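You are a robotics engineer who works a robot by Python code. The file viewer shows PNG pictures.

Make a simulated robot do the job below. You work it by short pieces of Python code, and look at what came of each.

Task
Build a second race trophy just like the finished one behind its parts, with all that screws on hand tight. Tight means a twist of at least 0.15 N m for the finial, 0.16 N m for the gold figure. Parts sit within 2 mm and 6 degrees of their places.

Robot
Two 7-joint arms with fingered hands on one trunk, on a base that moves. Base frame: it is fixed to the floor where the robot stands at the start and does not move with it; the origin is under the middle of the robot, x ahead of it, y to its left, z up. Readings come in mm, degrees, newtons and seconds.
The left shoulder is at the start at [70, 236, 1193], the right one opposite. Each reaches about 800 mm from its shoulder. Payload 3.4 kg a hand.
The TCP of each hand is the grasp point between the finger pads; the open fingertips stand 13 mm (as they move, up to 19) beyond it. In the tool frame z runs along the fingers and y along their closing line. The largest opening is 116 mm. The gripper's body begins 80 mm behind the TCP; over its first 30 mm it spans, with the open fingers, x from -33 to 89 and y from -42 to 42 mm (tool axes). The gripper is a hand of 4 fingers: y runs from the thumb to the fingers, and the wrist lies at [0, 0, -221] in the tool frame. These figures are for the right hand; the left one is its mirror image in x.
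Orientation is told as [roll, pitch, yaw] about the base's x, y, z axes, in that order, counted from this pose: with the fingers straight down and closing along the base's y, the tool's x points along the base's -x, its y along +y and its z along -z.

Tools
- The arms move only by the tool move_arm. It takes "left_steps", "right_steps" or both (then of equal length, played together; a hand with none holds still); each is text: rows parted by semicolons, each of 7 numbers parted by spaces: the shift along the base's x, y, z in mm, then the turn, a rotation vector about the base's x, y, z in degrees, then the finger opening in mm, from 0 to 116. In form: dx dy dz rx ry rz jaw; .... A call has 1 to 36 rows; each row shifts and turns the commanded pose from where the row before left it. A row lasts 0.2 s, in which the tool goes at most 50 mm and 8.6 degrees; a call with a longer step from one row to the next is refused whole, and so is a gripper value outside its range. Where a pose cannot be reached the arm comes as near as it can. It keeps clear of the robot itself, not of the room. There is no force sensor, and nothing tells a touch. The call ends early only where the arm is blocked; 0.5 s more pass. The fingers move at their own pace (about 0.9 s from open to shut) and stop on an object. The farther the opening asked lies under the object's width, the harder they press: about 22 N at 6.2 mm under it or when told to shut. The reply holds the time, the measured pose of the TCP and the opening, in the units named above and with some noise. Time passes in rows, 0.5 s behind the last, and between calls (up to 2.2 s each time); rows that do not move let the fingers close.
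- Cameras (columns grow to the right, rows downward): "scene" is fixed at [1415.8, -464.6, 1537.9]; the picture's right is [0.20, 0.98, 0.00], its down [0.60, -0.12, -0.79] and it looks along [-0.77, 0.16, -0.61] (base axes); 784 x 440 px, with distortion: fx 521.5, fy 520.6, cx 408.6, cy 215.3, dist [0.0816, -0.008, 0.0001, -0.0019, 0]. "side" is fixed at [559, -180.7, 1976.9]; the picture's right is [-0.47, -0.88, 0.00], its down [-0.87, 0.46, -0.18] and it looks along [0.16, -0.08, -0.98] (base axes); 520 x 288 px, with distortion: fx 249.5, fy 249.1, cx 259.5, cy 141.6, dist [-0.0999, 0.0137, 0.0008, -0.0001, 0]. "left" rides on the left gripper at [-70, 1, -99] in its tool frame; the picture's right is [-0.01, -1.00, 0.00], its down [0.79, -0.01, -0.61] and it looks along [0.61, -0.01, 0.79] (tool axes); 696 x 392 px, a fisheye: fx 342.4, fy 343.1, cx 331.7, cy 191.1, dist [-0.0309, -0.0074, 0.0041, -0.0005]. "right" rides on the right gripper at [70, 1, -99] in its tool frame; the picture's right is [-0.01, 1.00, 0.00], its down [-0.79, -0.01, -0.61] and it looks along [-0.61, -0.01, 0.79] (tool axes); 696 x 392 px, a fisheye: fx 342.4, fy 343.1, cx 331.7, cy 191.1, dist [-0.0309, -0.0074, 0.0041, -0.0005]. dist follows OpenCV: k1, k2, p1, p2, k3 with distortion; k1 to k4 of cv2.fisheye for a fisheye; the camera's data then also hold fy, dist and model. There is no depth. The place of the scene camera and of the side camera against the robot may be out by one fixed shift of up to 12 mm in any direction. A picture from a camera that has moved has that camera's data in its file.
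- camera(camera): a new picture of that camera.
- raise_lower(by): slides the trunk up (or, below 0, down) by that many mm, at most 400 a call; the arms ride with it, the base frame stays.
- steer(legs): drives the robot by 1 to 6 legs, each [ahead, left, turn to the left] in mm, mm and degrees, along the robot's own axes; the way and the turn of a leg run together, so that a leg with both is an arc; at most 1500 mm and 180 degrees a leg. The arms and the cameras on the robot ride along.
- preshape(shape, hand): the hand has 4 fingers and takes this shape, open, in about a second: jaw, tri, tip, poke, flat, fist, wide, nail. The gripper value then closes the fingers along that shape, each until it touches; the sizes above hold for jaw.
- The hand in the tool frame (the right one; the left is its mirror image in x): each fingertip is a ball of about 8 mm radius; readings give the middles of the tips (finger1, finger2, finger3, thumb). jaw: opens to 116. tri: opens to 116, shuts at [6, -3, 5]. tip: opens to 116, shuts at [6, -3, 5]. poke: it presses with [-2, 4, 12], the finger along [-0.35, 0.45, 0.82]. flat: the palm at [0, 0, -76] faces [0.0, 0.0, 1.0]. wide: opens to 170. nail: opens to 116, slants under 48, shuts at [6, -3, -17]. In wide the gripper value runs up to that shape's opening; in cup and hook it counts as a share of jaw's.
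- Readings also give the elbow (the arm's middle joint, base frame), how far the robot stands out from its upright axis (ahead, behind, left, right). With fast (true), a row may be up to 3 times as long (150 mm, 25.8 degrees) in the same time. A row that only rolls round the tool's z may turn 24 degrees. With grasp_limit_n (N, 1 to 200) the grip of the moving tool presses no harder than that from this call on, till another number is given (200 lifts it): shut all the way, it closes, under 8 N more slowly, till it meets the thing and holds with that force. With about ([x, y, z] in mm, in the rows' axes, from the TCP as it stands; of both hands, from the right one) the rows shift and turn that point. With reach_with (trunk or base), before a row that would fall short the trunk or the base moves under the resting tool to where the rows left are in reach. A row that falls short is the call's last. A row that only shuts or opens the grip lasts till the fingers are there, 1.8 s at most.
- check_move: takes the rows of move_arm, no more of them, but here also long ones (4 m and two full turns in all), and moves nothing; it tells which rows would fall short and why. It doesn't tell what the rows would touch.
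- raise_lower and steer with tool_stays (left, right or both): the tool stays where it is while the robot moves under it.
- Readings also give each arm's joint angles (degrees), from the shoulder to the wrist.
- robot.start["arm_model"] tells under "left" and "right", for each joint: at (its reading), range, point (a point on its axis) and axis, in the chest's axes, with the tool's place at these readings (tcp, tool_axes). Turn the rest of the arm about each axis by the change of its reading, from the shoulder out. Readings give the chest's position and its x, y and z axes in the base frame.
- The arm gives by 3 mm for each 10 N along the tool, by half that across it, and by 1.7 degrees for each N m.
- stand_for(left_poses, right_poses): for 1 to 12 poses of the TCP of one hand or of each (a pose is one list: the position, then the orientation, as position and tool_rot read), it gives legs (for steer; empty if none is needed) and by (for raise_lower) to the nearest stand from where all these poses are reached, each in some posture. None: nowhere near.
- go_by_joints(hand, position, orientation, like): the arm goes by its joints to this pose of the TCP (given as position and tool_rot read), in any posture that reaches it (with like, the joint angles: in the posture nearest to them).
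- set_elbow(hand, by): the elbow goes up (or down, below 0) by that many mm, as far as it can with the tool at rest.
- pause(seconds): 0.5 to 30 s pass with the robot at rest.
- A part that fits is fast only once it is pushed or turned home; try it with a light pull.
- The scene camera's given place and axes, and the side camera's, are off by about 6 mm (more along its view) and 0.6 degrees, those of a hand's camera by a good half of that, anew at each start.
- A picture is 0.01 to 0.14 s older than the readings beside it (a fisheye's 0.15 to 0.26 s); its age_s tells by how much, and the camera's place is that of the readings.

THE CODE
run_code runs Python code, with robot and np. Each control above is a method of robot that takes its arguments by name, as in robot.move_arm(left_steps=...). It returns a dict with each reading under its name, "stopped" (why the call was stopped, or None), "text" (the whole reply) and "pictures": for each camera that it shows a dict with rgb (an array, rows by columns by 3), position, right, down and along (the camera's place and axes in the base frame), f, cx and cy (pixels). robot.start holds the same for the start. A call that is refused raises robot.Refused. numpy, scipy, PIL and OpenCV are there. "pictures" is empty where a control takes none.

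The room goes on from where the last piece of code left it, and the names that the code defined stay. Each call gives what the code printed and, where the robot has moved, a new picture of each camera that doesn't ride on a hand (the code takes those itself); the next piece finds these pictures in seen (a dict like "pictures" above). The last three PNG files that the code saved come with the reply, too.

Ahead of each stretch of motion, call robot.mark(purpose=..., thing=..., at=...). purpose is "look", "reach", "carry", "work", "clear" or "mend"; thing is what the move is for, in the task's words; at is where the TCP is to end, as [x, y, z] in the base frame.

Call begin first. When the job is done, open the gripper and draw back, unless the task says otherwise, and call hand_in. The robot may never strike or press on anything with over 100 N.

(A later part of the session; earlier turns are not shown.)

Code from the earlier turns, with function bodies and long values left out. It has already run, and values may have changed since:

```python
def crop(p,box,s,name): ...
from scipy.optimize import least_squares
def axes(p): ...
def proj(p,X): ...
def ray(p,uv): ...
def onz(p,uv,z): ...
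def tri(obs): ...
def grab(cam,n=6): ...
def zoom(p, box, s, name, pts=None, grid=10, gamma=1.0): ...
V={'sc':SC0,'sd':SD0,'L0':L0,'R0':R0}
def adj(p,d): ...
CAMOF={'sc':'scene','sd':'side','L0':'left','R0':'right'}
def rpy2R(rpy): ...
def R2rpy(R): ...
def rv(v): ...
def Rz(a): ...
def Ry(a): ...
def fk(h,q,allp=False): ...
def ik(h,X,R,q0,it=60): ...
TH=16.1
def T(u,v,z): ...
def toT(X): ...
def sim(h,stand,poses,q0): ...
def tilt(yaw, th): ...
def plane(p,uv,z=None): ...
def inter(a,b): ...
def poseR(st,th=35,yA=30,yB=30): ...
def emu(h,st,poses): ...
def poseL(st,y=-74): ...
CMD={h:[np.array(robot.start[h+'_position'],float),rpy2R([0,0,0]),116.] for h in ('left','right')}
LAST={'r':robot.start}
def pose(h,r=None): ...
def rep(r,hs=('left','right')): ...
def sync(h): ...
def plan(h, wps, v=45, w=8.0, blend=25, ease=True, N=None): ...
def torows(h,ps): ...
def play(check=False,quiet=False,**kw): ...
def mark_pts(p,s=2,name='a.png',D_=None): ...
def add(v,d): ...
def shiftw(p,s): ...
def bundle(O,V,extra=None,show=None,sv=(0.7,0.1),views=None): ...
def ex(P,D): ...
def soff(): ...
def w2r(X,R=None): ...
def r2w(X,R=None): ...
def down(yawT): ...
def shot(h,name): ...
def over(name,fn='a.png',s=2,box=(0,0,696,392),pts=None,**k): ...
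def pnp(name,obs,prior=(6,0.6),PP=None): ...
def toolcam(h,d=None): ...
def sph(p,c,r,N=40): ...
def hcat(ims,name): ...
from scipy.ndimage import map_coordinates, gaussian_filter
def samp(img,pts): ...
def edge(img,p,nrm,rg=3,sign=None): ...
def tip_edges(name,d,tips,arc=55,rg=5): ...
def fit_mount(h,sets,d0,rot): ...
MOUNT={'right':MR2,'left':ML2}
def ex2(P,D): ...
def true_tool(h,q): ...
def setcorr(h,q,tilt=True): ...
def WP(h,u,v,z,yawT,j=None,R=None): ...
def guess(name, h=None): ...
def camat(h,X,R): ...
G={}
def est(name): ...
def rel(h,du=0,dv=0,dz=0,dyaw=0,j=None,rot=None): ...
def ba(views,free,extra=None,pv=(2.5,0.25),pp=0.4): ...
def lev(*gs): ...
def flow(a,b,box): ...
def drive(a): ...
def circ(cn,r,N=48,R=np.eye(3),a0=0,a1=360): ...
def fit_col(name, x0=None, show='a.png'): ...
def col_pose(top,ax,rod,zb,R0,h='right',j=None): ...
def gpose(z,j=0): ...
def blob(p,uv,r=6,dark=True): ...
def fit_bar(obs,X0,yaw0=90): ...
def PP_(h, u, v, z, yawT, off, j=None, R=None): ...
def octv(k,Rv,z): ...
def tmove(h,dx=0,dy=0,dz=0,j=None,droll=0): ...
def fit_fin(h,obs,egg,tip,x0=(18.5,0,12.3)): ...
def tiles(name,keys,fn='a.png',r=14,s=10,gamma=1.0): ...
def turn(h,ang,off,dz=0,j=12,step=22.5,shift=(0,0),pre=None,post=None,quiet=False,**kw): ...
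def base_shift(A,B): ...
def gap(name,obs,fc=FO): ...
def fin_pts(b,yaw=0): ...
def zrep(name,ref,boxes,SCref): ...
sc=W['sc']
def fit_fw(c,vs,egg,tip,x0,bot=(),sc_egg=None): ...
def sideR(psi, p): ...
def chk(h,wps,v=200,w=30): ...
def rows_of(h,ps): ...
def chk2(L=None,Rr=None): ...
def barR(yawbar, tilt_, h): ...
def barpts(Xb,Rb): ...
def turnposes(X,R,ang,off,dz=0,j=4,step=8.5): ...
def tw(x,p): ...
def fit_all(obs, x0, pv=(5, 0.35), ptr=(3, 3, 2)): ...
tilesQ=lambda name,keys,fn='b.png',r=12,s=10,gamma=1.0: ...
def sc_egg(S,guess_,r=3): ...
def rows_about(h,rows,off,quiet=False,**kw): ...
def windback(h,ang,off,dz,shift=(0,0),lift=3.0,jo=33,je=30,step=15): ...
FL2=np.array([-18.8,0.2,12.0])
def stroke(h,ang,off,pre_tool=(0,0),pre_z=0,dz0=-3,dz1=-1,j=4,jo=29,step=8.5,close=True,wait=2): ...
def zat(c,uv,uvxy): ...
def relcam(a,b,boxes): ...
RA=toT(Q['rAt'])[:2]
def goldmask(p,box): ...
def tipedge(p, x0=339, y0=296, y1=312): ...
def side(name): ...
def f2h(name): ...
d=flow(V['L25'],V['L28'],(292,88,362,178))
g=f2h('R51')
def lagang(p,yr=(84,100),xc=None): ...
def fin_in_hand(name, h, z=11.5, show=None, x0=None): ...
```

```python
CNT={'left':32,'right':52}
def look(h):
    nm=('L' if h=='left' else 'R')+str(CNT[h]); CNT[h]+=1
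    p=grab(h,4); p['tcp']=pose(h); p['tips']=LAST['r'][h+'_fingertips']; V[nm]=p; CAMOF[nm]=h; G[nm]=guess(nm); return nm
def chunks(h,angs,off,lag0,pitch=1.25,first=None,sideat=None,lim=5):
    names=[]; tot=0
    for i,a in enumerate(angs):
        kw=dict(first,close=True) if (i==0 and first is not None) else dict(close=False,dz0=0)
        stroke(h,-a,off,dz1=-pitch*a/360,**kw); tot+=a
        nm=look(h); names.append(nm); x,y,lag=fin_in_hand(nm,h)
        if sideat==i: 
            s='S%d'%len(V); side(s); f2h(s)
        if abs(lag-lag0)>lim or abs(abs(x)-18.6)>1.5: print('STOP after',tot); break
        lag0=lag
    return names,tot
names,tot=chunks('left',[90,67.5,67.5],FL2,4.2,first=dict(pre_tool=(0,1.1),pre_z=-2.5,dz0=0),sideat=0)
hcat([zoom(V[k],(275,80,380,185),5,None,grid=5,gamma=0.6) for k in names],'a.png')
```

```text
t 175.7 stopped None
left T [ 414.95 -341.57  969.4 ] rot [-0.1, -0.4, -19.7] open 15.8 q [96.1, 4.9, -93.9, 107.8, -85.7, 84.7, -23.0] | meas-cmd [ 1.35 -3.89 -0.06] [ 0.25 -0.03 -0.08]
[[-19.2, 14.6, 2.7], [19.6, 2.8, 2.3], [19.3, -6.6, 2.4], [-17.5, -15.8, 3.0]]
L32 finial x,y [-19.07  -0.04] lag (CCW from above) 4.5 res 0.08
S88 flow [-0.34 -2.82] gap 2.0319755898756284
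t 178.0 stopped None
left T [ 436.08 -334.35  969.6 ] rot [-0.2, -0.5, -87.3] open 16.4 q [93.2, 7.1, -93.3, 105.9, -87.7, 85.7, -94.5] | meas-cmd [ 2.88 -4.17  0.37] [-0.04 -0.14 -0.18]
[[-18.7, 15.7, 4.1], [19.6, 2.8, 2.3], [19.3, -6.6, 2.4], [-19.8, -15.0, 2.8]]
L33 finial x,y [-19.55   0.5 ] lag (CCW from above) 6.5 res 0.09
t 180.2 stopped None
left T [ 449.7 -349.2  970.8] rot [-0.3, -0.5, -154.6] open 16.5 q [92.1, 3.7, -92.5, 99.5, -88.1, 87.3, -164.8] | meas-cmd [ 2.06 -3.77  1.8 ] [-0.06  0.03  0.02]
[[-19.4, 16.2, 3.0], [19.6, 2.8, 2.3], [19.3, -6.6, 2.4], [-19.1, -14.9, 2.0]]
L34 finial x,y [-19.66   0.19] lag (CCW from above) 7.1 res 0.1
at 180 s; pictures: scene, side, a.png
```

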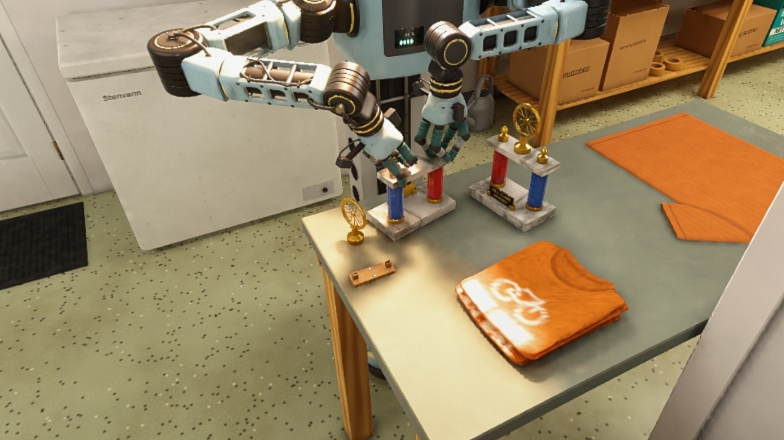

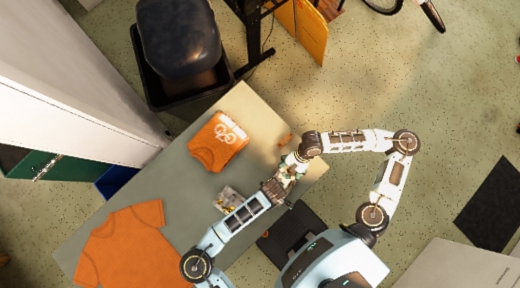

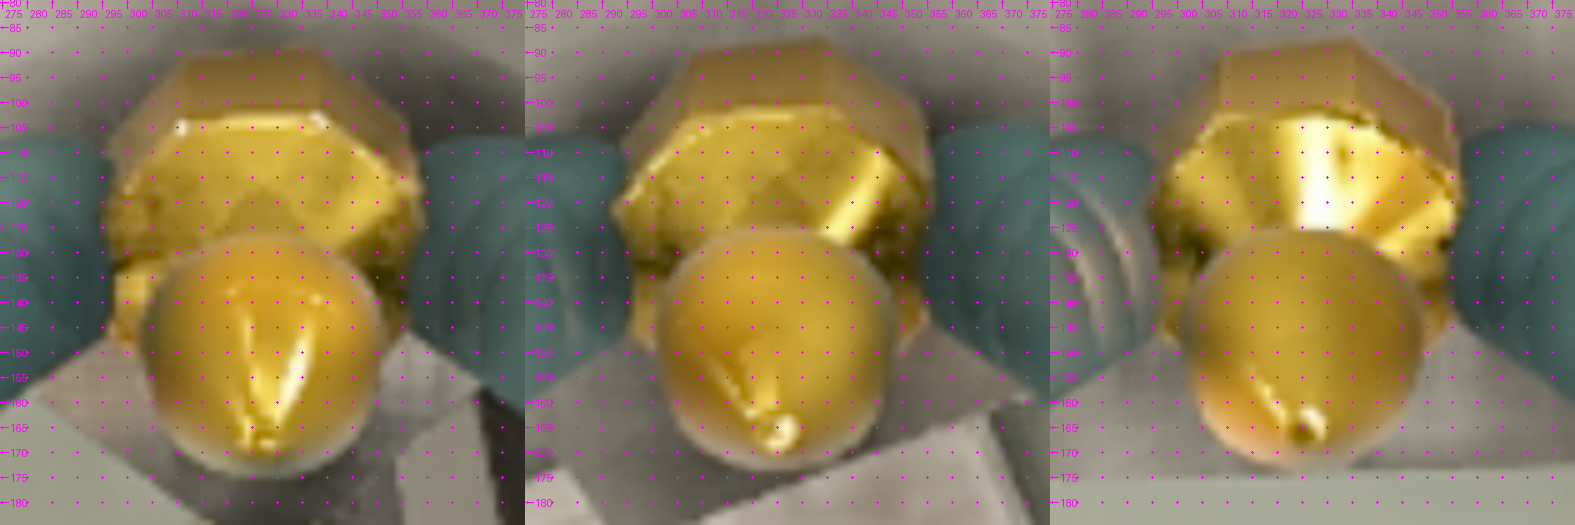

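```python
r=windback('left',229,FL2,dz=2.2,je=29)
nm=look('left'); fin_in_hand(nm,'left')
hcat([zoom(V[k],(275,80,380,185),5,None,grid=5,gamma=0.6) for k in (nm,'L28','L31')],'a.png')
def width(name,h):
    tc=toolcam(h,MOUNT[h]); v0=int(proj(tc,np.array([18.7 if h=='right' else -18.7,0,0.5]))[0][1]); u0=int(proj(tc,np.array([18.7 if h=='right' else -18.7,0,0.5]))[0][0])
    a=V[name]['rgb'].astype(float); g=gaussian_filter((a[...,0]-a[...,2])/(a[...,0]+20),0.6)
    m=np.clip((g[v0-55:v0+55,u0-42:u0+42]-0.3)/0.15,0,1); return m.sum()
print({k:round(np.sqrt(width(k,'left')),1) for k in ('L21','L25','L28','L31',nm)})
```

```text
t 184.8 stopped None
left T [ 420.45 -367.61  973.3 ] rot [0.0, -0.8, 74.4] open 28.9 q [97.5, -1.4, -95.5, 100.3, -83.9, 83.7, 69.4] | meas-cmd [ 1.26 -2.87  2.1 ] [0.43 0.24 0.03]
[[-18.9, 23.8, 3.9], [18.2, 21.9, 4.7], [19.2, -22.1, 4.9], [-17.8, -23.0, 5.5]]
L35 finial x,y [-19.08  -0.69] lag (CCW from above) 2.8 res 0.19
{'L21': np.float64(66.1), 'L25': np.float64(66.0), 'L28': np.float64(65.3), 'L31': np.float64(64.1), 'L35': np.float64(64.3)}
at 185 s; pictures: scene, side, a.png
```

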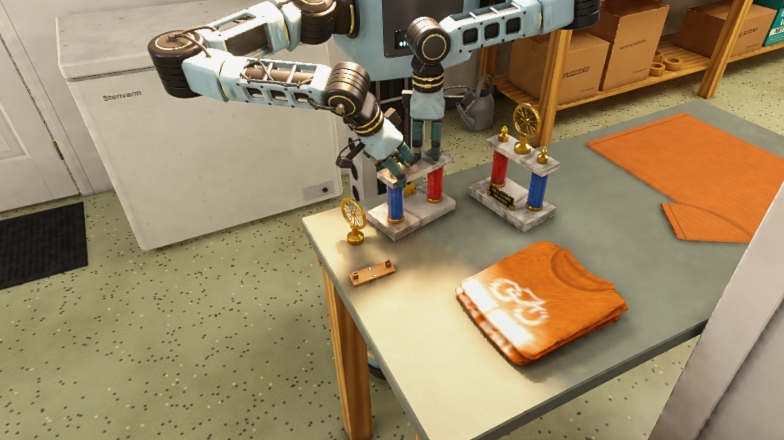

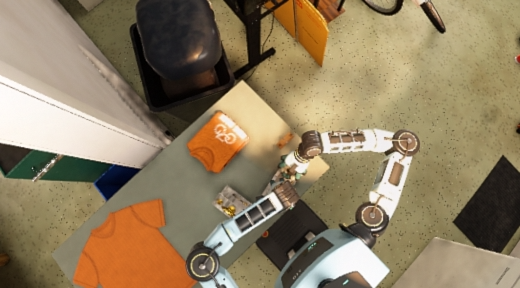

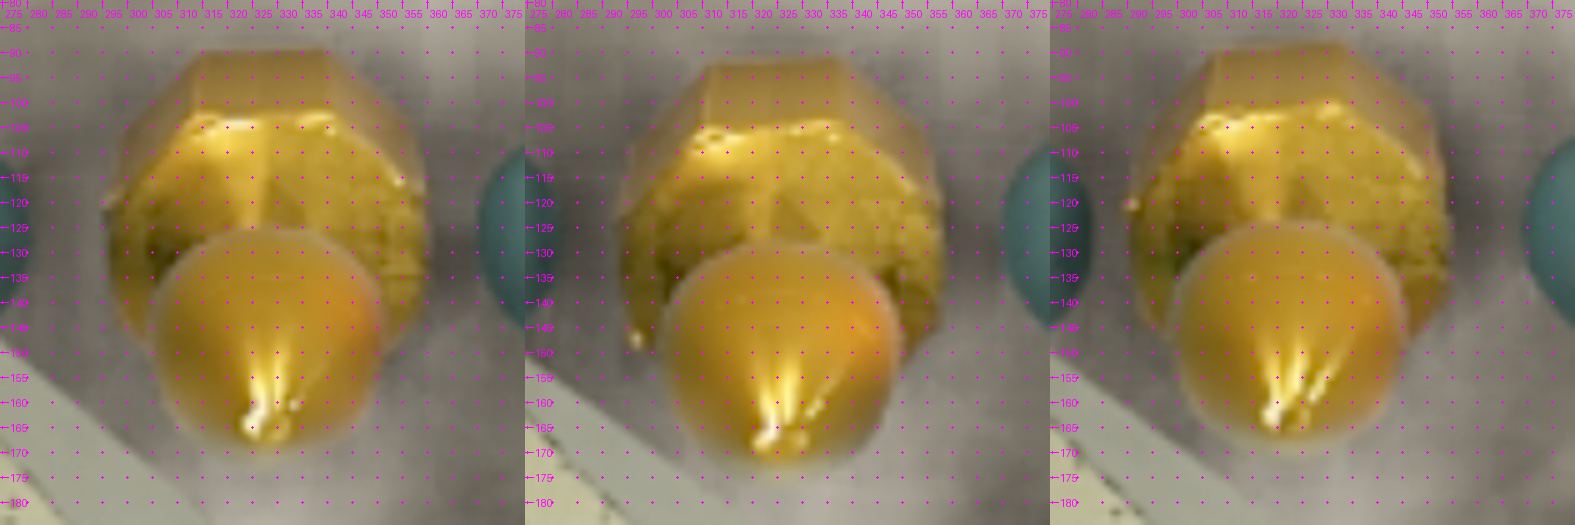

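```python
names,tot=chunks('left',[94,65.5,65.5],FL2,2.8,pitch=1.0,first=dict(pre_tool=(0.2,-0.6),pre_z=-0.9,dz0=0),sideat=0)
hcat([zoom(V[k],(275,80,380,185),5,None,grid=5,gamma=0.6) for k in names],'a.png')
S=[k for k in V if k[0]=='S'][-1]
hcat([zoom(V[k],(315,260,365,315),10,None,grid=5,gamma=0.8) for k in ('R51','S88',S)],'b.png')
```

```text
t 188.9 stopped None
left T [ 416.41 -342.3   971.4 ] rot [-0.2, -0.3, -19.7] open 17.4 q [95.0, 4.9, -93.9, 107.6, -86.6, 84.8, -23.2] | meas-cmd [ 2.4  -4.14  1.37] [ 0.18  0.09 -0.08]
[[-19.4, 15.1, 2.9], [18.6, 6.0, 1.7], [19.3, -4.0, 1.1], [-18.5, -15.9, 2.6]]
L36 finial x,y [-19.03  -0.16] lag (CCW from above) 0.4 res 0.37
S93 flow [ 0.66 -3.6 ] gap 0.8921607387643462
t 191.1 stopped None
left T [ 434.67 -334.56  970.9 ] rot [0.0, -0.4, -85.4] open 17.2 q [93.5, 7.0, -93.0, 105.9, -87.5, 86.0, -92.3] | meas-cmd [ 1.7  -4.03  1.05] [ 0.08 -0.34 -0.28]
[[-19.4, 15.1, 2.9], [18.6, 6.0, 1.7], [19.3, -4.0, 1.1], [-18.5, -15.9, 2.6]]
L37 finial x,y [-18.95  -0.28] lag (CCW from above) 2.8 res 0.1
t 193.3 stopped None
left T [ 449.48 -348.52  970.9 ] rot [-0.3, -0.5, -150.8] open 17.5 q [92.2, 3.9, -92.1, 99.6, -87.7, 87.7, -161.0] | meas-cmd [ 1.7  -3.89  1.23] [-0.06  0.02 -0.18]
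[[-19.4, 15.1, 2.9], [18.6, 6.0, 1.7], [19.3, -4.0, 1.1], [-18.5, -15.9, 2.6]]
L38 finial x,y [-19.33  -0.52] lag (CCW from above) 3.9 res 0.11
at 193 s; pictures: scene, side, a.png, b.png
```

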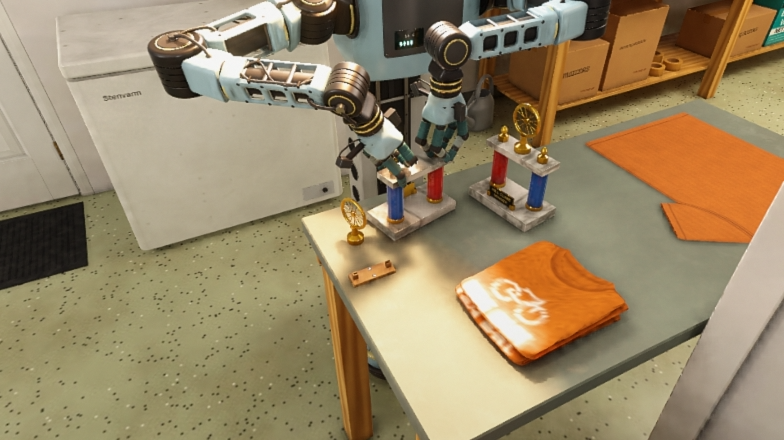

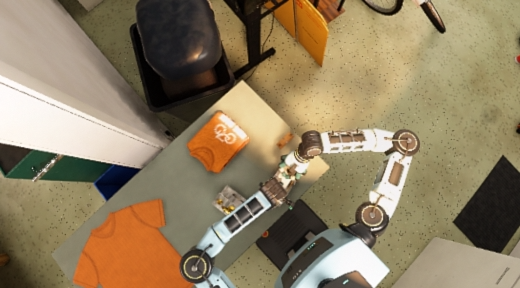

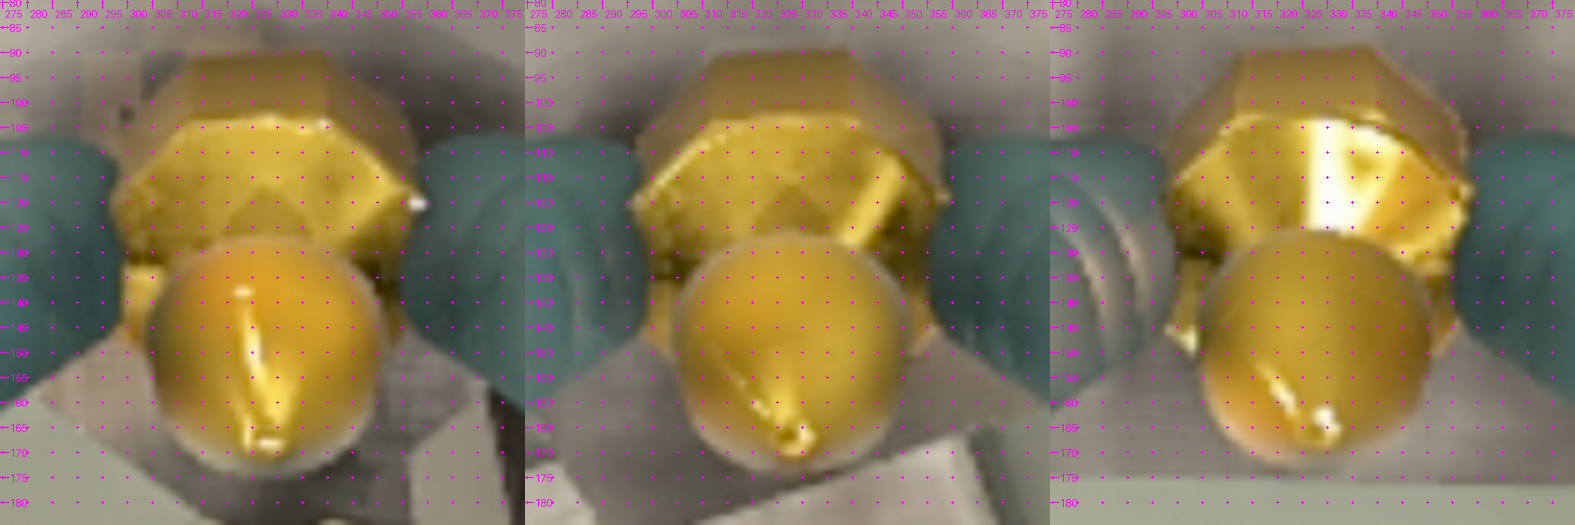

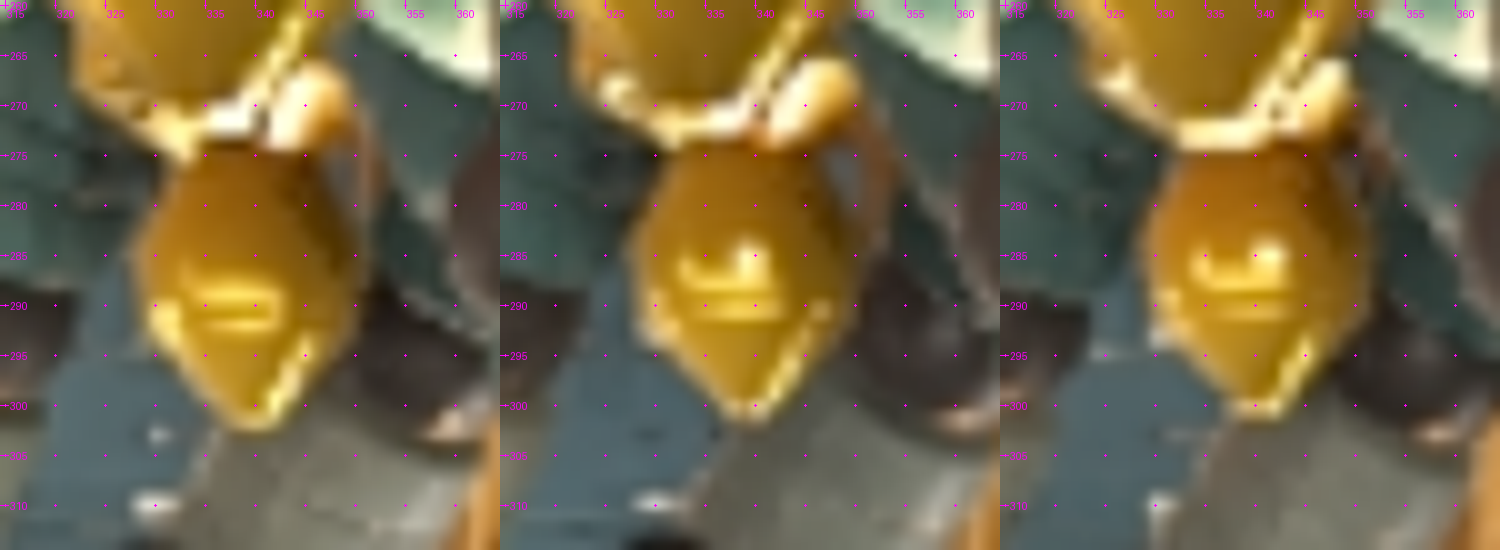

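```python
r=windback('left',225,FL2,dz=1.2,je=29)
nm=look('left'); x,y,lag=fin_in_hand(nm,'left'); sz=np.sqrt(width(nm,'left')); zt=9.9+(66.1-sz)*1.75
print('size',sz,'z',zt,'x',x+(zt-11.5)*0.42)
hcat([zoom(V[k],(275,80,380,185),5,None,grid=5,gamma=0.6) for k in (nm,'L35')],'a.png')
```

```text
t 197.7 stopped None
left T [ 419.62 -369.04  972.5 ] rot [-0.3, -0.6, 74.1] open 30.0 q [97.0, -1.4, -96.0, 100.5, -85.0, 83.1, 69.6] | meas-cmd [ 0.03 -3.81  1.63] [ 0.15  0.   -0.28]
[[-18.8, 23.2, 5.1], [19.0, 22.1, 4.5], [19.2, -22.8, 3.2], [-18.9, -22.9, 5.6]]
L39 finial x,y [-19.66   0.16] lag (CCW from above) 3.4 res 0.25
size 64.0582084282376 z 13.47313525058418 x -18.82634653430426
at 198 s; pictures: scene, side, a.png
```

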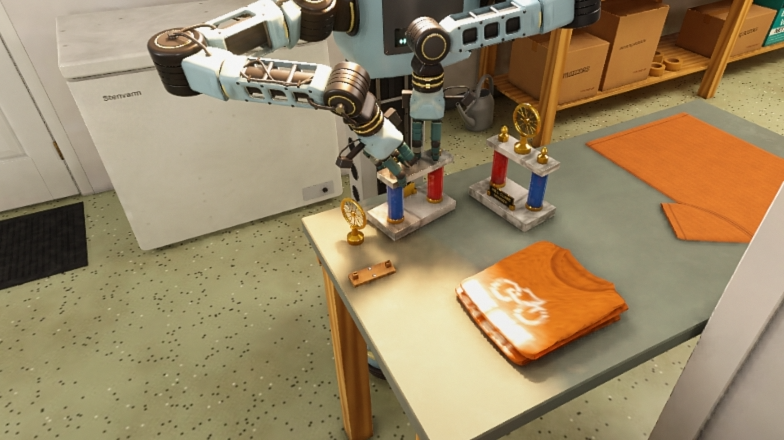

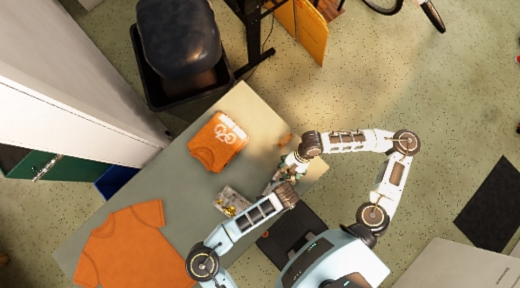

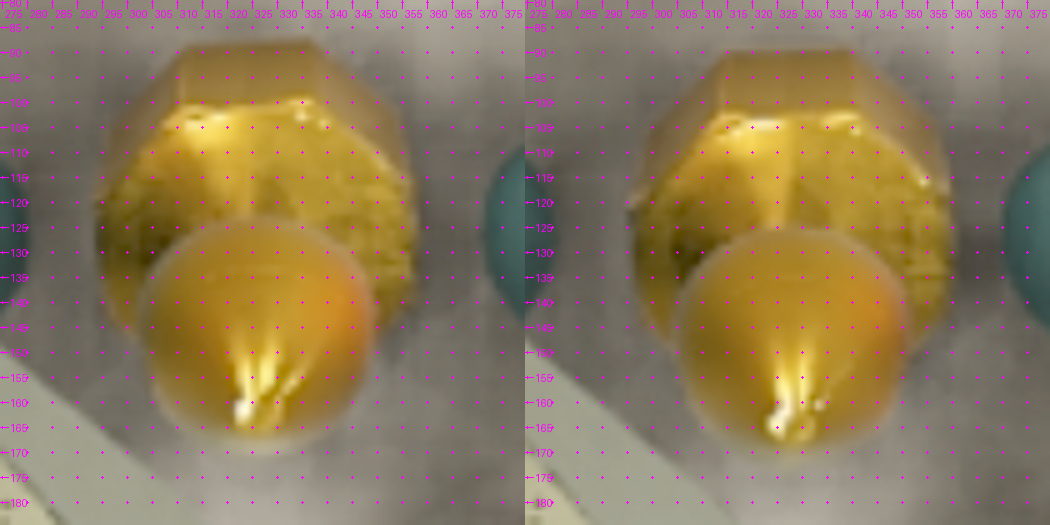

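```python
SCa=grab('scene',6)
names,tot=chunks('left',[56,56,56,57],FL2,3.4,pitch=1.0,first=dict(pre_tool=(-0.3,0.1),pre_z=-1.2,dz0=0))
hcat([zoom(V[k],(275,80,380,185),4,None,grid=5,gamma=0.6) for k in names],'a.png')
```

```text
t 200.7 stopped None
left T [ 412.23 -353.9   969.5 ] rot [0.0, -0.5, 18.2] open 15.9 q [95.6, 2.0, -95.1, 105.8, -86.6, 83.7, 15.5] | meas-cmd [ 1.61 -4.24 -0.02] [ 0.34  0.06 -0.18]
[[-19.0, 16.4, 3.8], [18.4, 5.0, 1.3], [18.8, -5.0, 1.0], [-18.8, -15.5, 4.1]]
L40 finial x,y [-19.22   0.34] lag (CCW from above) 3.6 res 0.15
t 202.7 stopped None
left T [ 418.25 -337.    971.4 ] rot [-0.1, -0.4, -37.7] open 15.3 q [94.4, 5.9, -94.4, 107.9, -87.4, 84.4, -41.9] | meas-cmd [ 0.04 -3.38  2.04] [ 0.22 -0.11 -0.08]
[[-19.0, 16.4, 3.8], [18.4, 5.0, 1.3], [18.8, -5.0, 1.0], [-18.8, -15.5, 4.1]]
L41 finial x,y [-19.13   0.67] lag (CCW from above) 4.5 res 0.26
t 204.8 stopped None
left T [ 436.51 -333.95  971.  ] rot [-0.5, -0.4, -93.3] open 13.4 q [93.1, 7.0, -93.6, 105.1, -87.5, 85.6, -101.3] | meas-cmd [ 0.77 -3.    1.8 ] [0.06 0.15 0.32]
[[-18.8, 12.9, 2.6], [19.2, 2.9, 0.4], [18.8, -4.4, -0.1], [-19.0, -13.6, 3.6]]
L42 finial x,y [-19.86   0.53] lag (CCW from above) 14.3 res 0.05
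STOP after 168
at 205 s; pictures: scene, side, a.png
```

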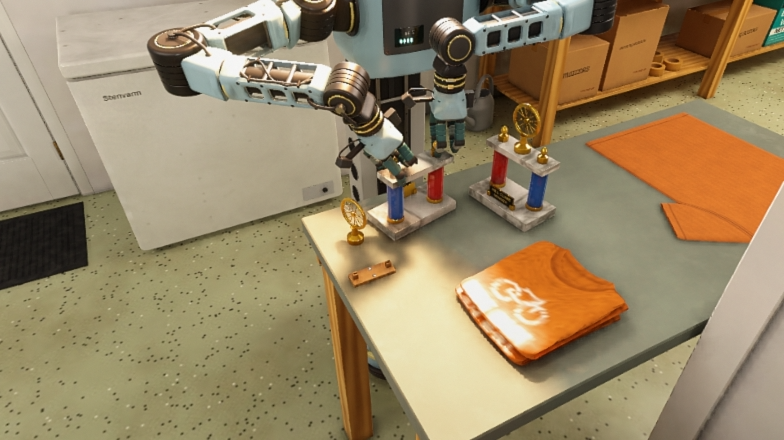

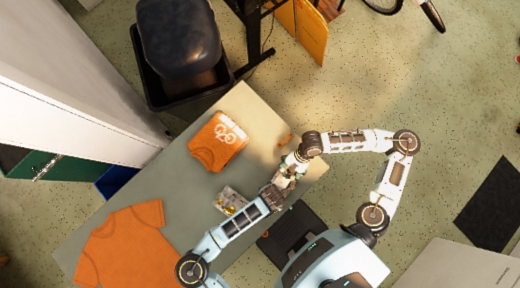

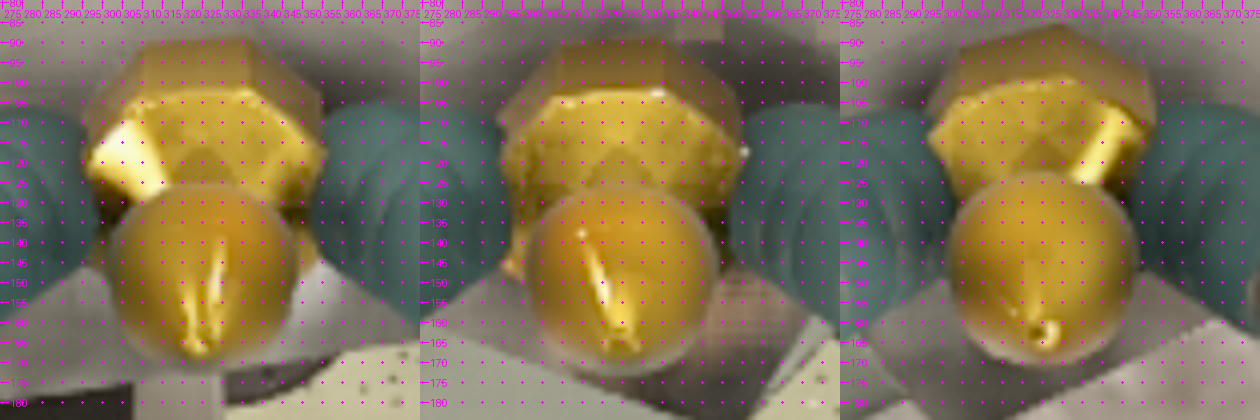

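```python
yawnow=lambda h:R2rpy(Rz(-TH)@CMD[h][1])[2]
print(yawnow('left'))
r=windback('left',59.3,FL2,dz=-0.8,lift=1.5,jo=31,je=29,step=12)
nm=look('left'); x,y,lag=fin_in_hand(nm,'left'); sz=np.sqrt(width(nm,'left')); zt=9.9+(66.1-sz)*1.75
print('size',sz,'z',zt,'x',x+(zt-11.5)*0.42,'yaw',yawnow('left'))
side('S1a'); f2h('S1a')
zoom(V[nm],(215,0,460,200),5,'a.png',grid=10,gamma=0.7)
hcat([zoom(V[k],(300,245,380,315),10,None,grid=5,gamma=0.8) for k in ('S93','S1a')],'b.png')
SCb=grab('scene',8); zoom(SCb,(405,115,465,175),14,'c.png',grid=5,pts=proj(sc,fin_pts(T(*RA,957.3),TH-50)))
```

```text
-109.72160356053347
t 207.6 stopped None
left T [ 417.3 -338.5  970.2] rot [-0.2, -0.5, -34.6] open 28.6 q [94.0, 5.8, -94.1, 108.1, -87.8, 84.8, -38.3] | meas-cmd [-0.06 -4.2   1.8 ] [ 0.09 -0.12 -0.28]
[[-19.8, 23.3, 4.0], [19.6, 22.9, 5.1], [18.4, -22.1, 3.8], [-19.1, -21.4, 5.2]]
L43 finial x,y [-19.71   1.7 ] lag (CCW from above) 0.4 res 0.22
size 66.15364737581275 z 9.806117092327673 x -20.4201316780461 yaw -50.421603560533505
S1a flow [ 2.26 -2.88] gap 2.2209547565831826
at 208 s; pictures: scene, side, a.png, b.png, c.png
```

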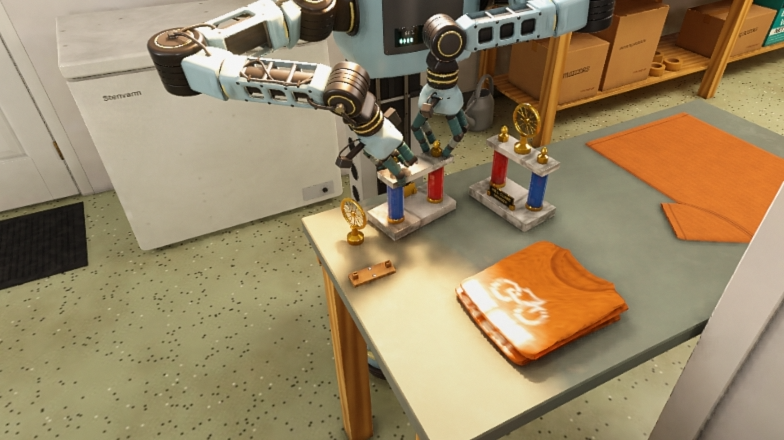

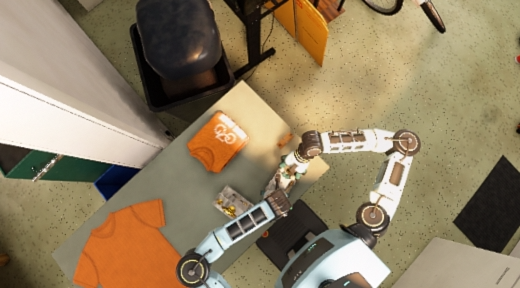

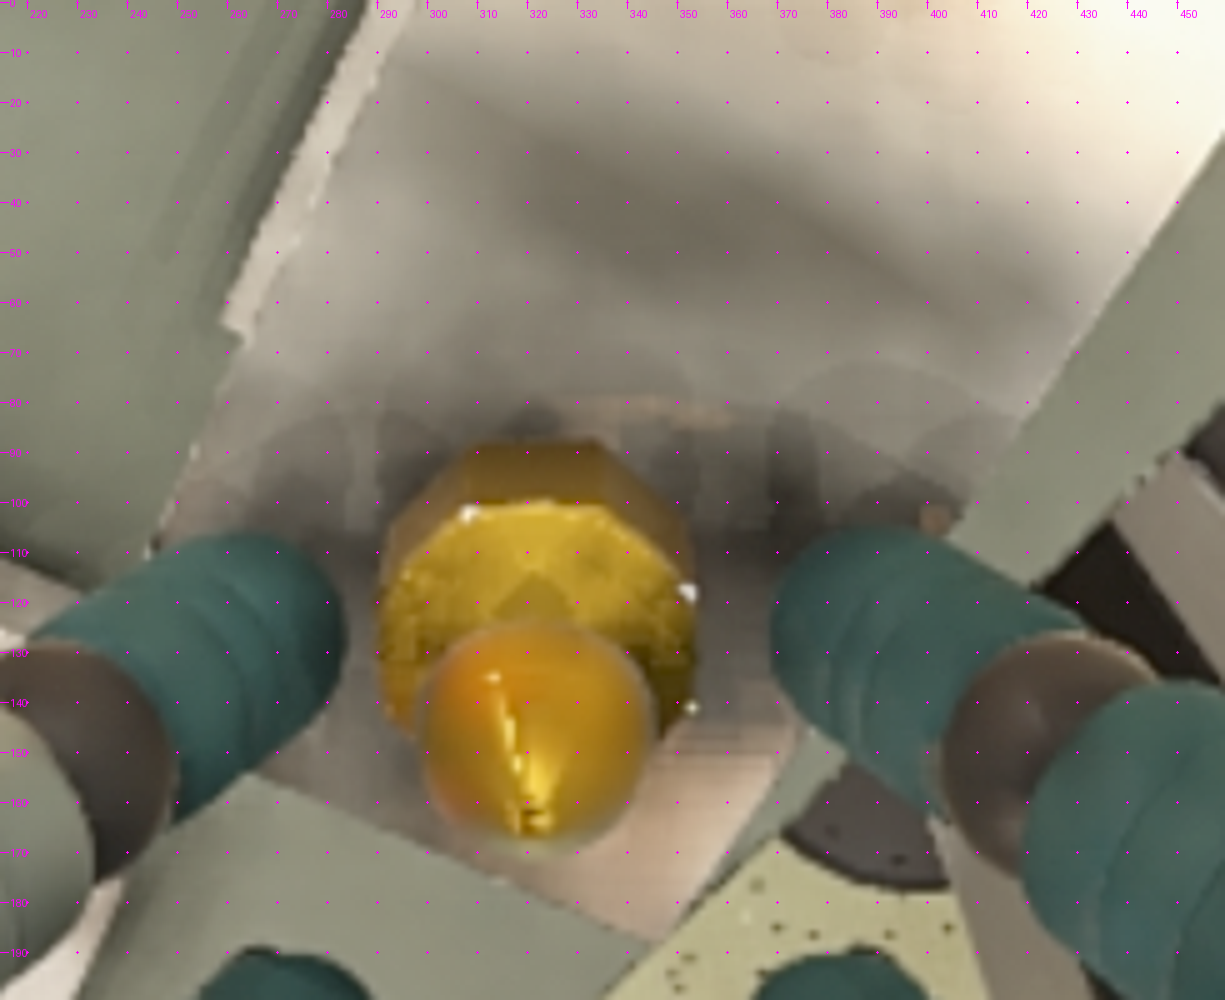

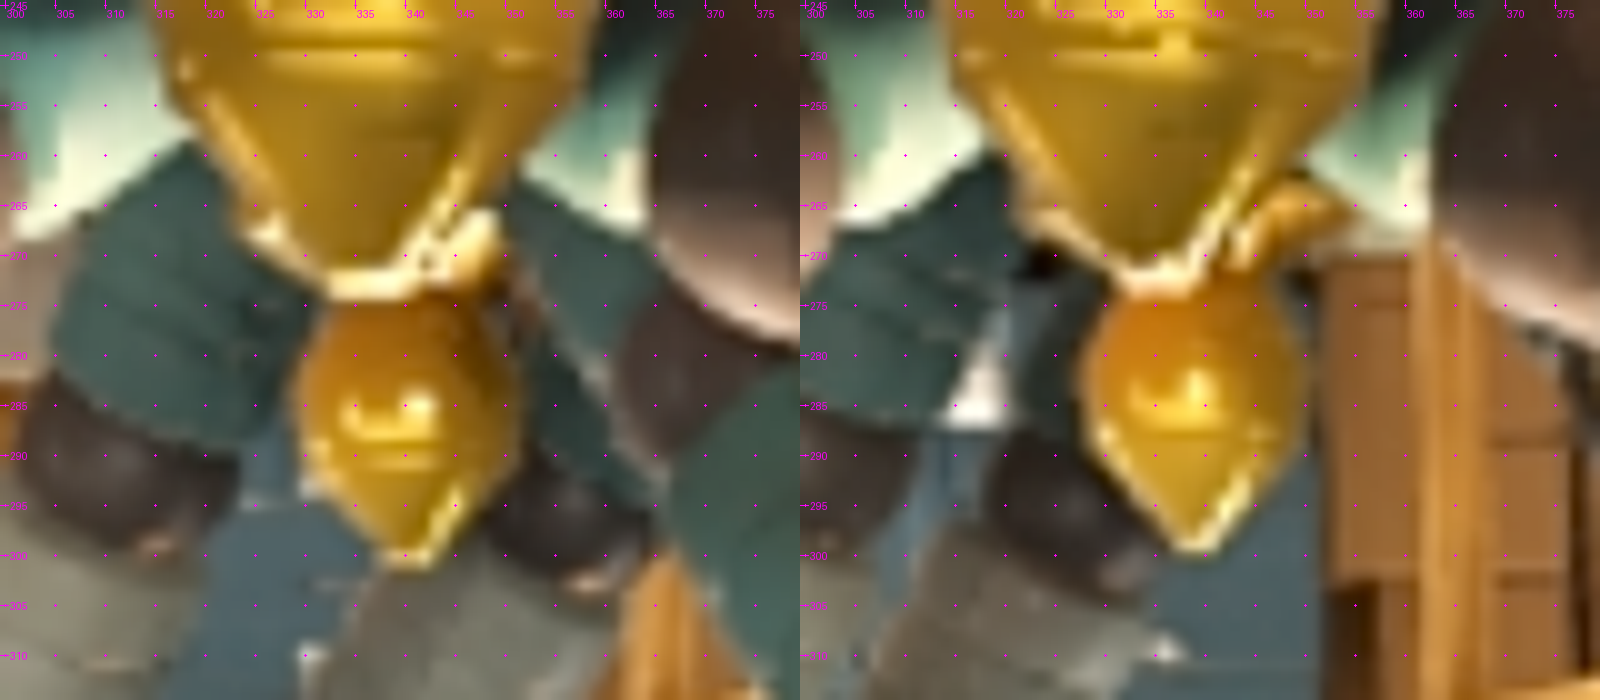

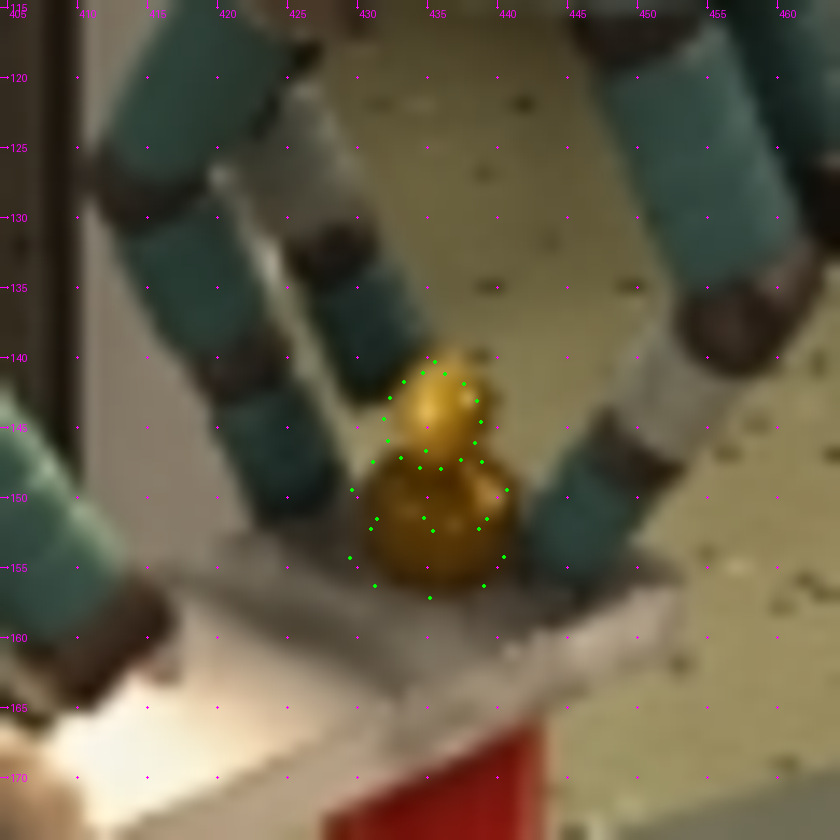

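```python
R=CMD['left'][1]; d=R@np.array([0,1.5,0])
rows=[(d[0],d[1],-1.7,0,0,0,28),(0,0,-1.7,0,0,0,26)]+[(0,0,0,0,0,0,0)]*4
r=rows_about('left',rows,FL2); n0=look('left'); fin_in_hand(n0,'left')
r=rows_about('left',[(0,0,-0.15,0,0,-5,0)]*6,FL2); n1=look('left'); fin_in_hand(n1,'left')
hcat([zoom(V[k],(260,75,395,185),6,None,grid=10,gamma=0.6) for k in (n0,n1)],'a.png')
SCc=grab('scene',8); print('base',[flow(SCb,SCc,bx) for bx in [(446,194,458,212),(386,226,402,243),(362,205,372,220)]])
```

```text
t 209.7 stopped None
left T [ 418.66 -337.75  969.6 ] rot [-0.1, -0.6, -34.6] open 20.7 q [93.9, 6.1, -94.3, 108.2, -88.1, 84.5, -38.6] | meas-cmd [ 0.15 -4.4   4.6 ] [ 0.12 -0.26 -0.28]
[[-18.4, 14.9, 3.3], [19.0, 4.8, -0.2], [19.3, -4.9, -0.3], [-19.1, -16.2, 2.7]]
L44 finial x,y [-18.93   0.04] lag (CCW from above) 0.4 res 0.13
t 211.5 stopped None
left T [ 427.31 -332.65  969.7 ] rot [-0.5, -0.6, -64.3] open 15.8 q [93.1, 7.4, -94.0, 107.1, -88.0, 84.9, -70.8] | meas-cmd [-0.06 -3.43  5.6 ] [-0.2   0.08  0.02]
[[-19.0, 12.4, 1.0], [18.7, -0.6, -2.0], [19.2, -6.9, 2.0], [-19.4, -12.1, 1.9]]
L45 finial x,y [-15.59   1.08] lag (CCW from above) -0.9 res 0.1
base [array([ 2.03, -0.42]), array([ 0.92, -1.42]), array([-0.12, -0.82])]
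at 212 s; pictures: scene, side, a.png
```

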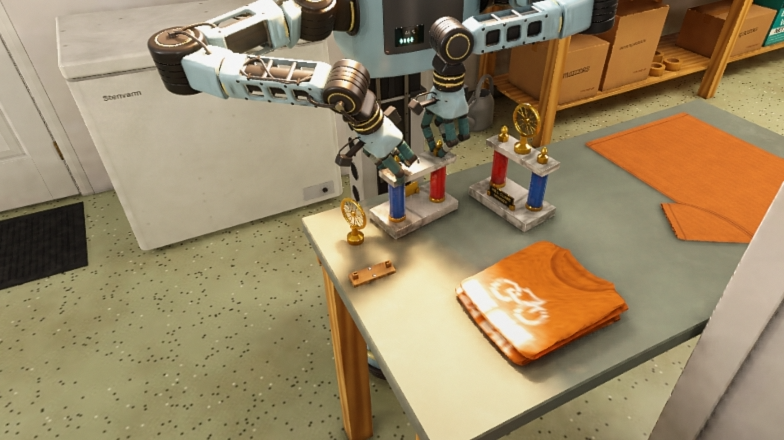

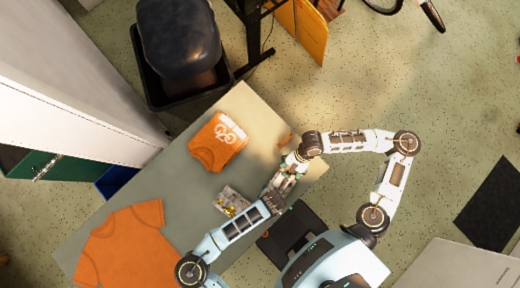

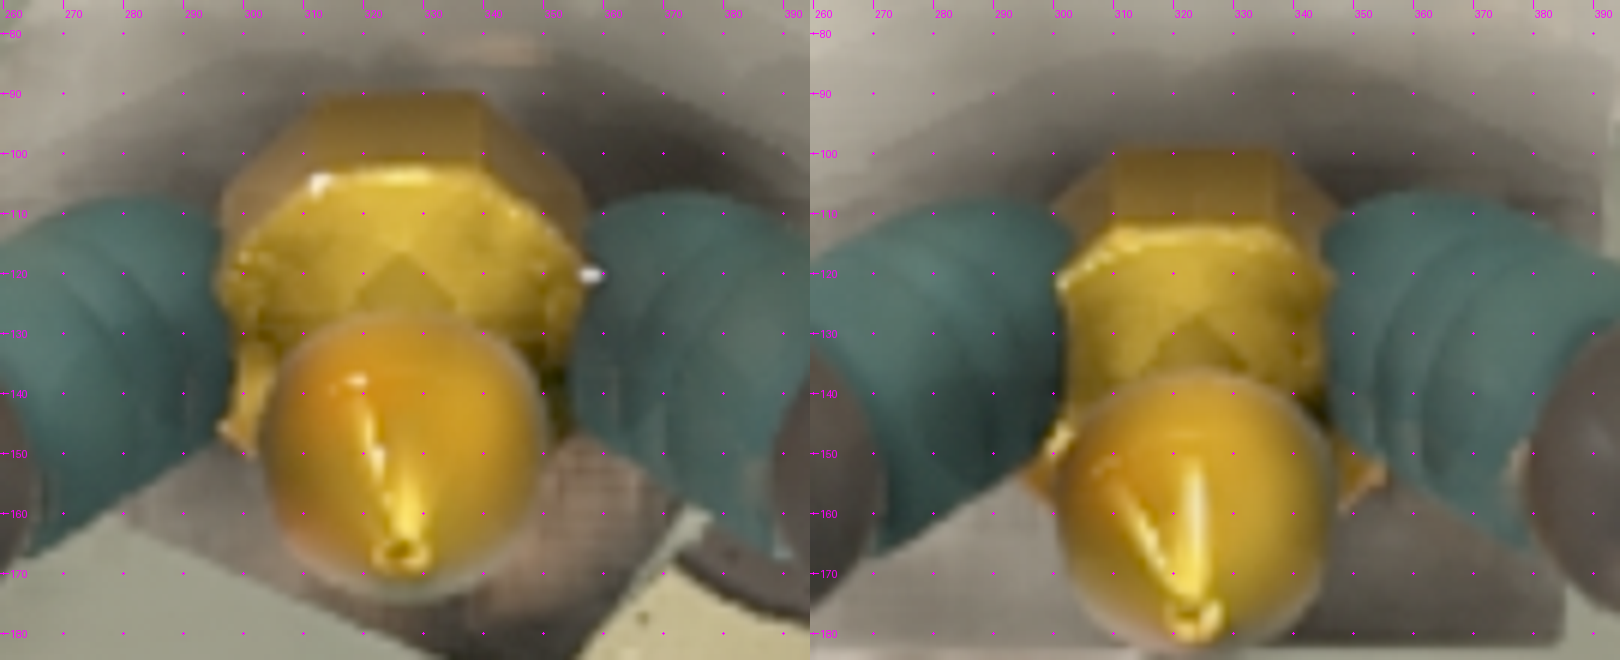

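```python
side('S1b')
r=rows_about('left',[(0,0,1.5,0,0,0,16),(0,0,1.7,0,0,0,29),(0,0,0,0,0,0,29)],FL2); rep(r); print(r['right_fingertips'])
nm=look('left'); x,y,lag=fin_in_hand(nm,'left')
side('S1c')
zoom(V[nm],(215,0,460,200),5,'a.png',grid=10,gamma=0.7)
hcat([zoom(V[k],(230,70,440,320),3,None,grid=20,gamma=0.8) for k in ('S1a','S1b')],'b.png')
hcat([zoom(V[k],(300,245,380,315),7,None,grid=5,gamma=0.8) for k in ('S1a','S1b','S1c')],'c.png')
SCd=grab('scene',8); print('base',[flow(SCb,SCd,bx) for bx in [(446,194,458,212),(386,226,402,243),(362,205,372,220)]])
```

```text
t 213.4 stopped stopped in row 3 (right hand): the arm was blocked; the commanded pose is now the measured one
left T [ 426.23 -330.98  972.5 ] rot [-0.5, -0.5, -64.4] open 27.6 q [93.2, 7.2, -93.7, 107.0, -87.7, 85.1, -70.8] | meas-cmd [-1.14 -1.77  5.2 ] [-0.11  0.12 -0.08]
[[-18.6, 20.5, 4.4], [18.5, 19.3, 4.3], [19.7, -21.4, 4.5], [-18.9, -22.8, 5.4]]
t 213.4 stopped stopped in row 3 (right hand): the arm was blocked; the commanded pose is now the measured one
left T [ 426.23 -330.98  972.5 ] rot [-0.5, -0.5, -64.4] open 27.6 q [93.2, 7.2, -93.7, 107.0, -87.7, 85.1, -70.8] | meas-cmd [-1.14 -1.77  5.2 ] [-0.11  0.12 -0.08]
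right T [ 453.45 -450.52  975.6 ] rot [-1.2, -27.3, 117.1] open 16.0 q [60.7, 78.0, -64.8, 129.8, 104.1, -73.2, -143.5] | meas-cmd [ 1.82 -4.26 14.2 ] [-0.27 -1.23 -0.36]
[[18.8, 3.3, -1.6], [-19.3, 1.1, -3.6], [-19.7, -5.2, 0.4], [17.7, -4.2, -1.9]]
numpy/_core/fromnumeric.py:3860: RuntimeWarning: Mean of empty slice.
  return _methods._mean(a, axis=axis, dtype=dtype,
numpy/_core/_methods.py:144: RuntimeWarning: invalid value encountered in scalar divide
  ret = ret.dtype.type(ret / rcount)
L46 finial x,y [-18.7   0. ] lag (CCW from above) 15.0 res nan
base [array([1.97, 0.07]), array([13.29,  1.32]), array([-0.1 ,  0.06])]
at 213 s; pictures: scene, side, a.png, b.png, c.png
```

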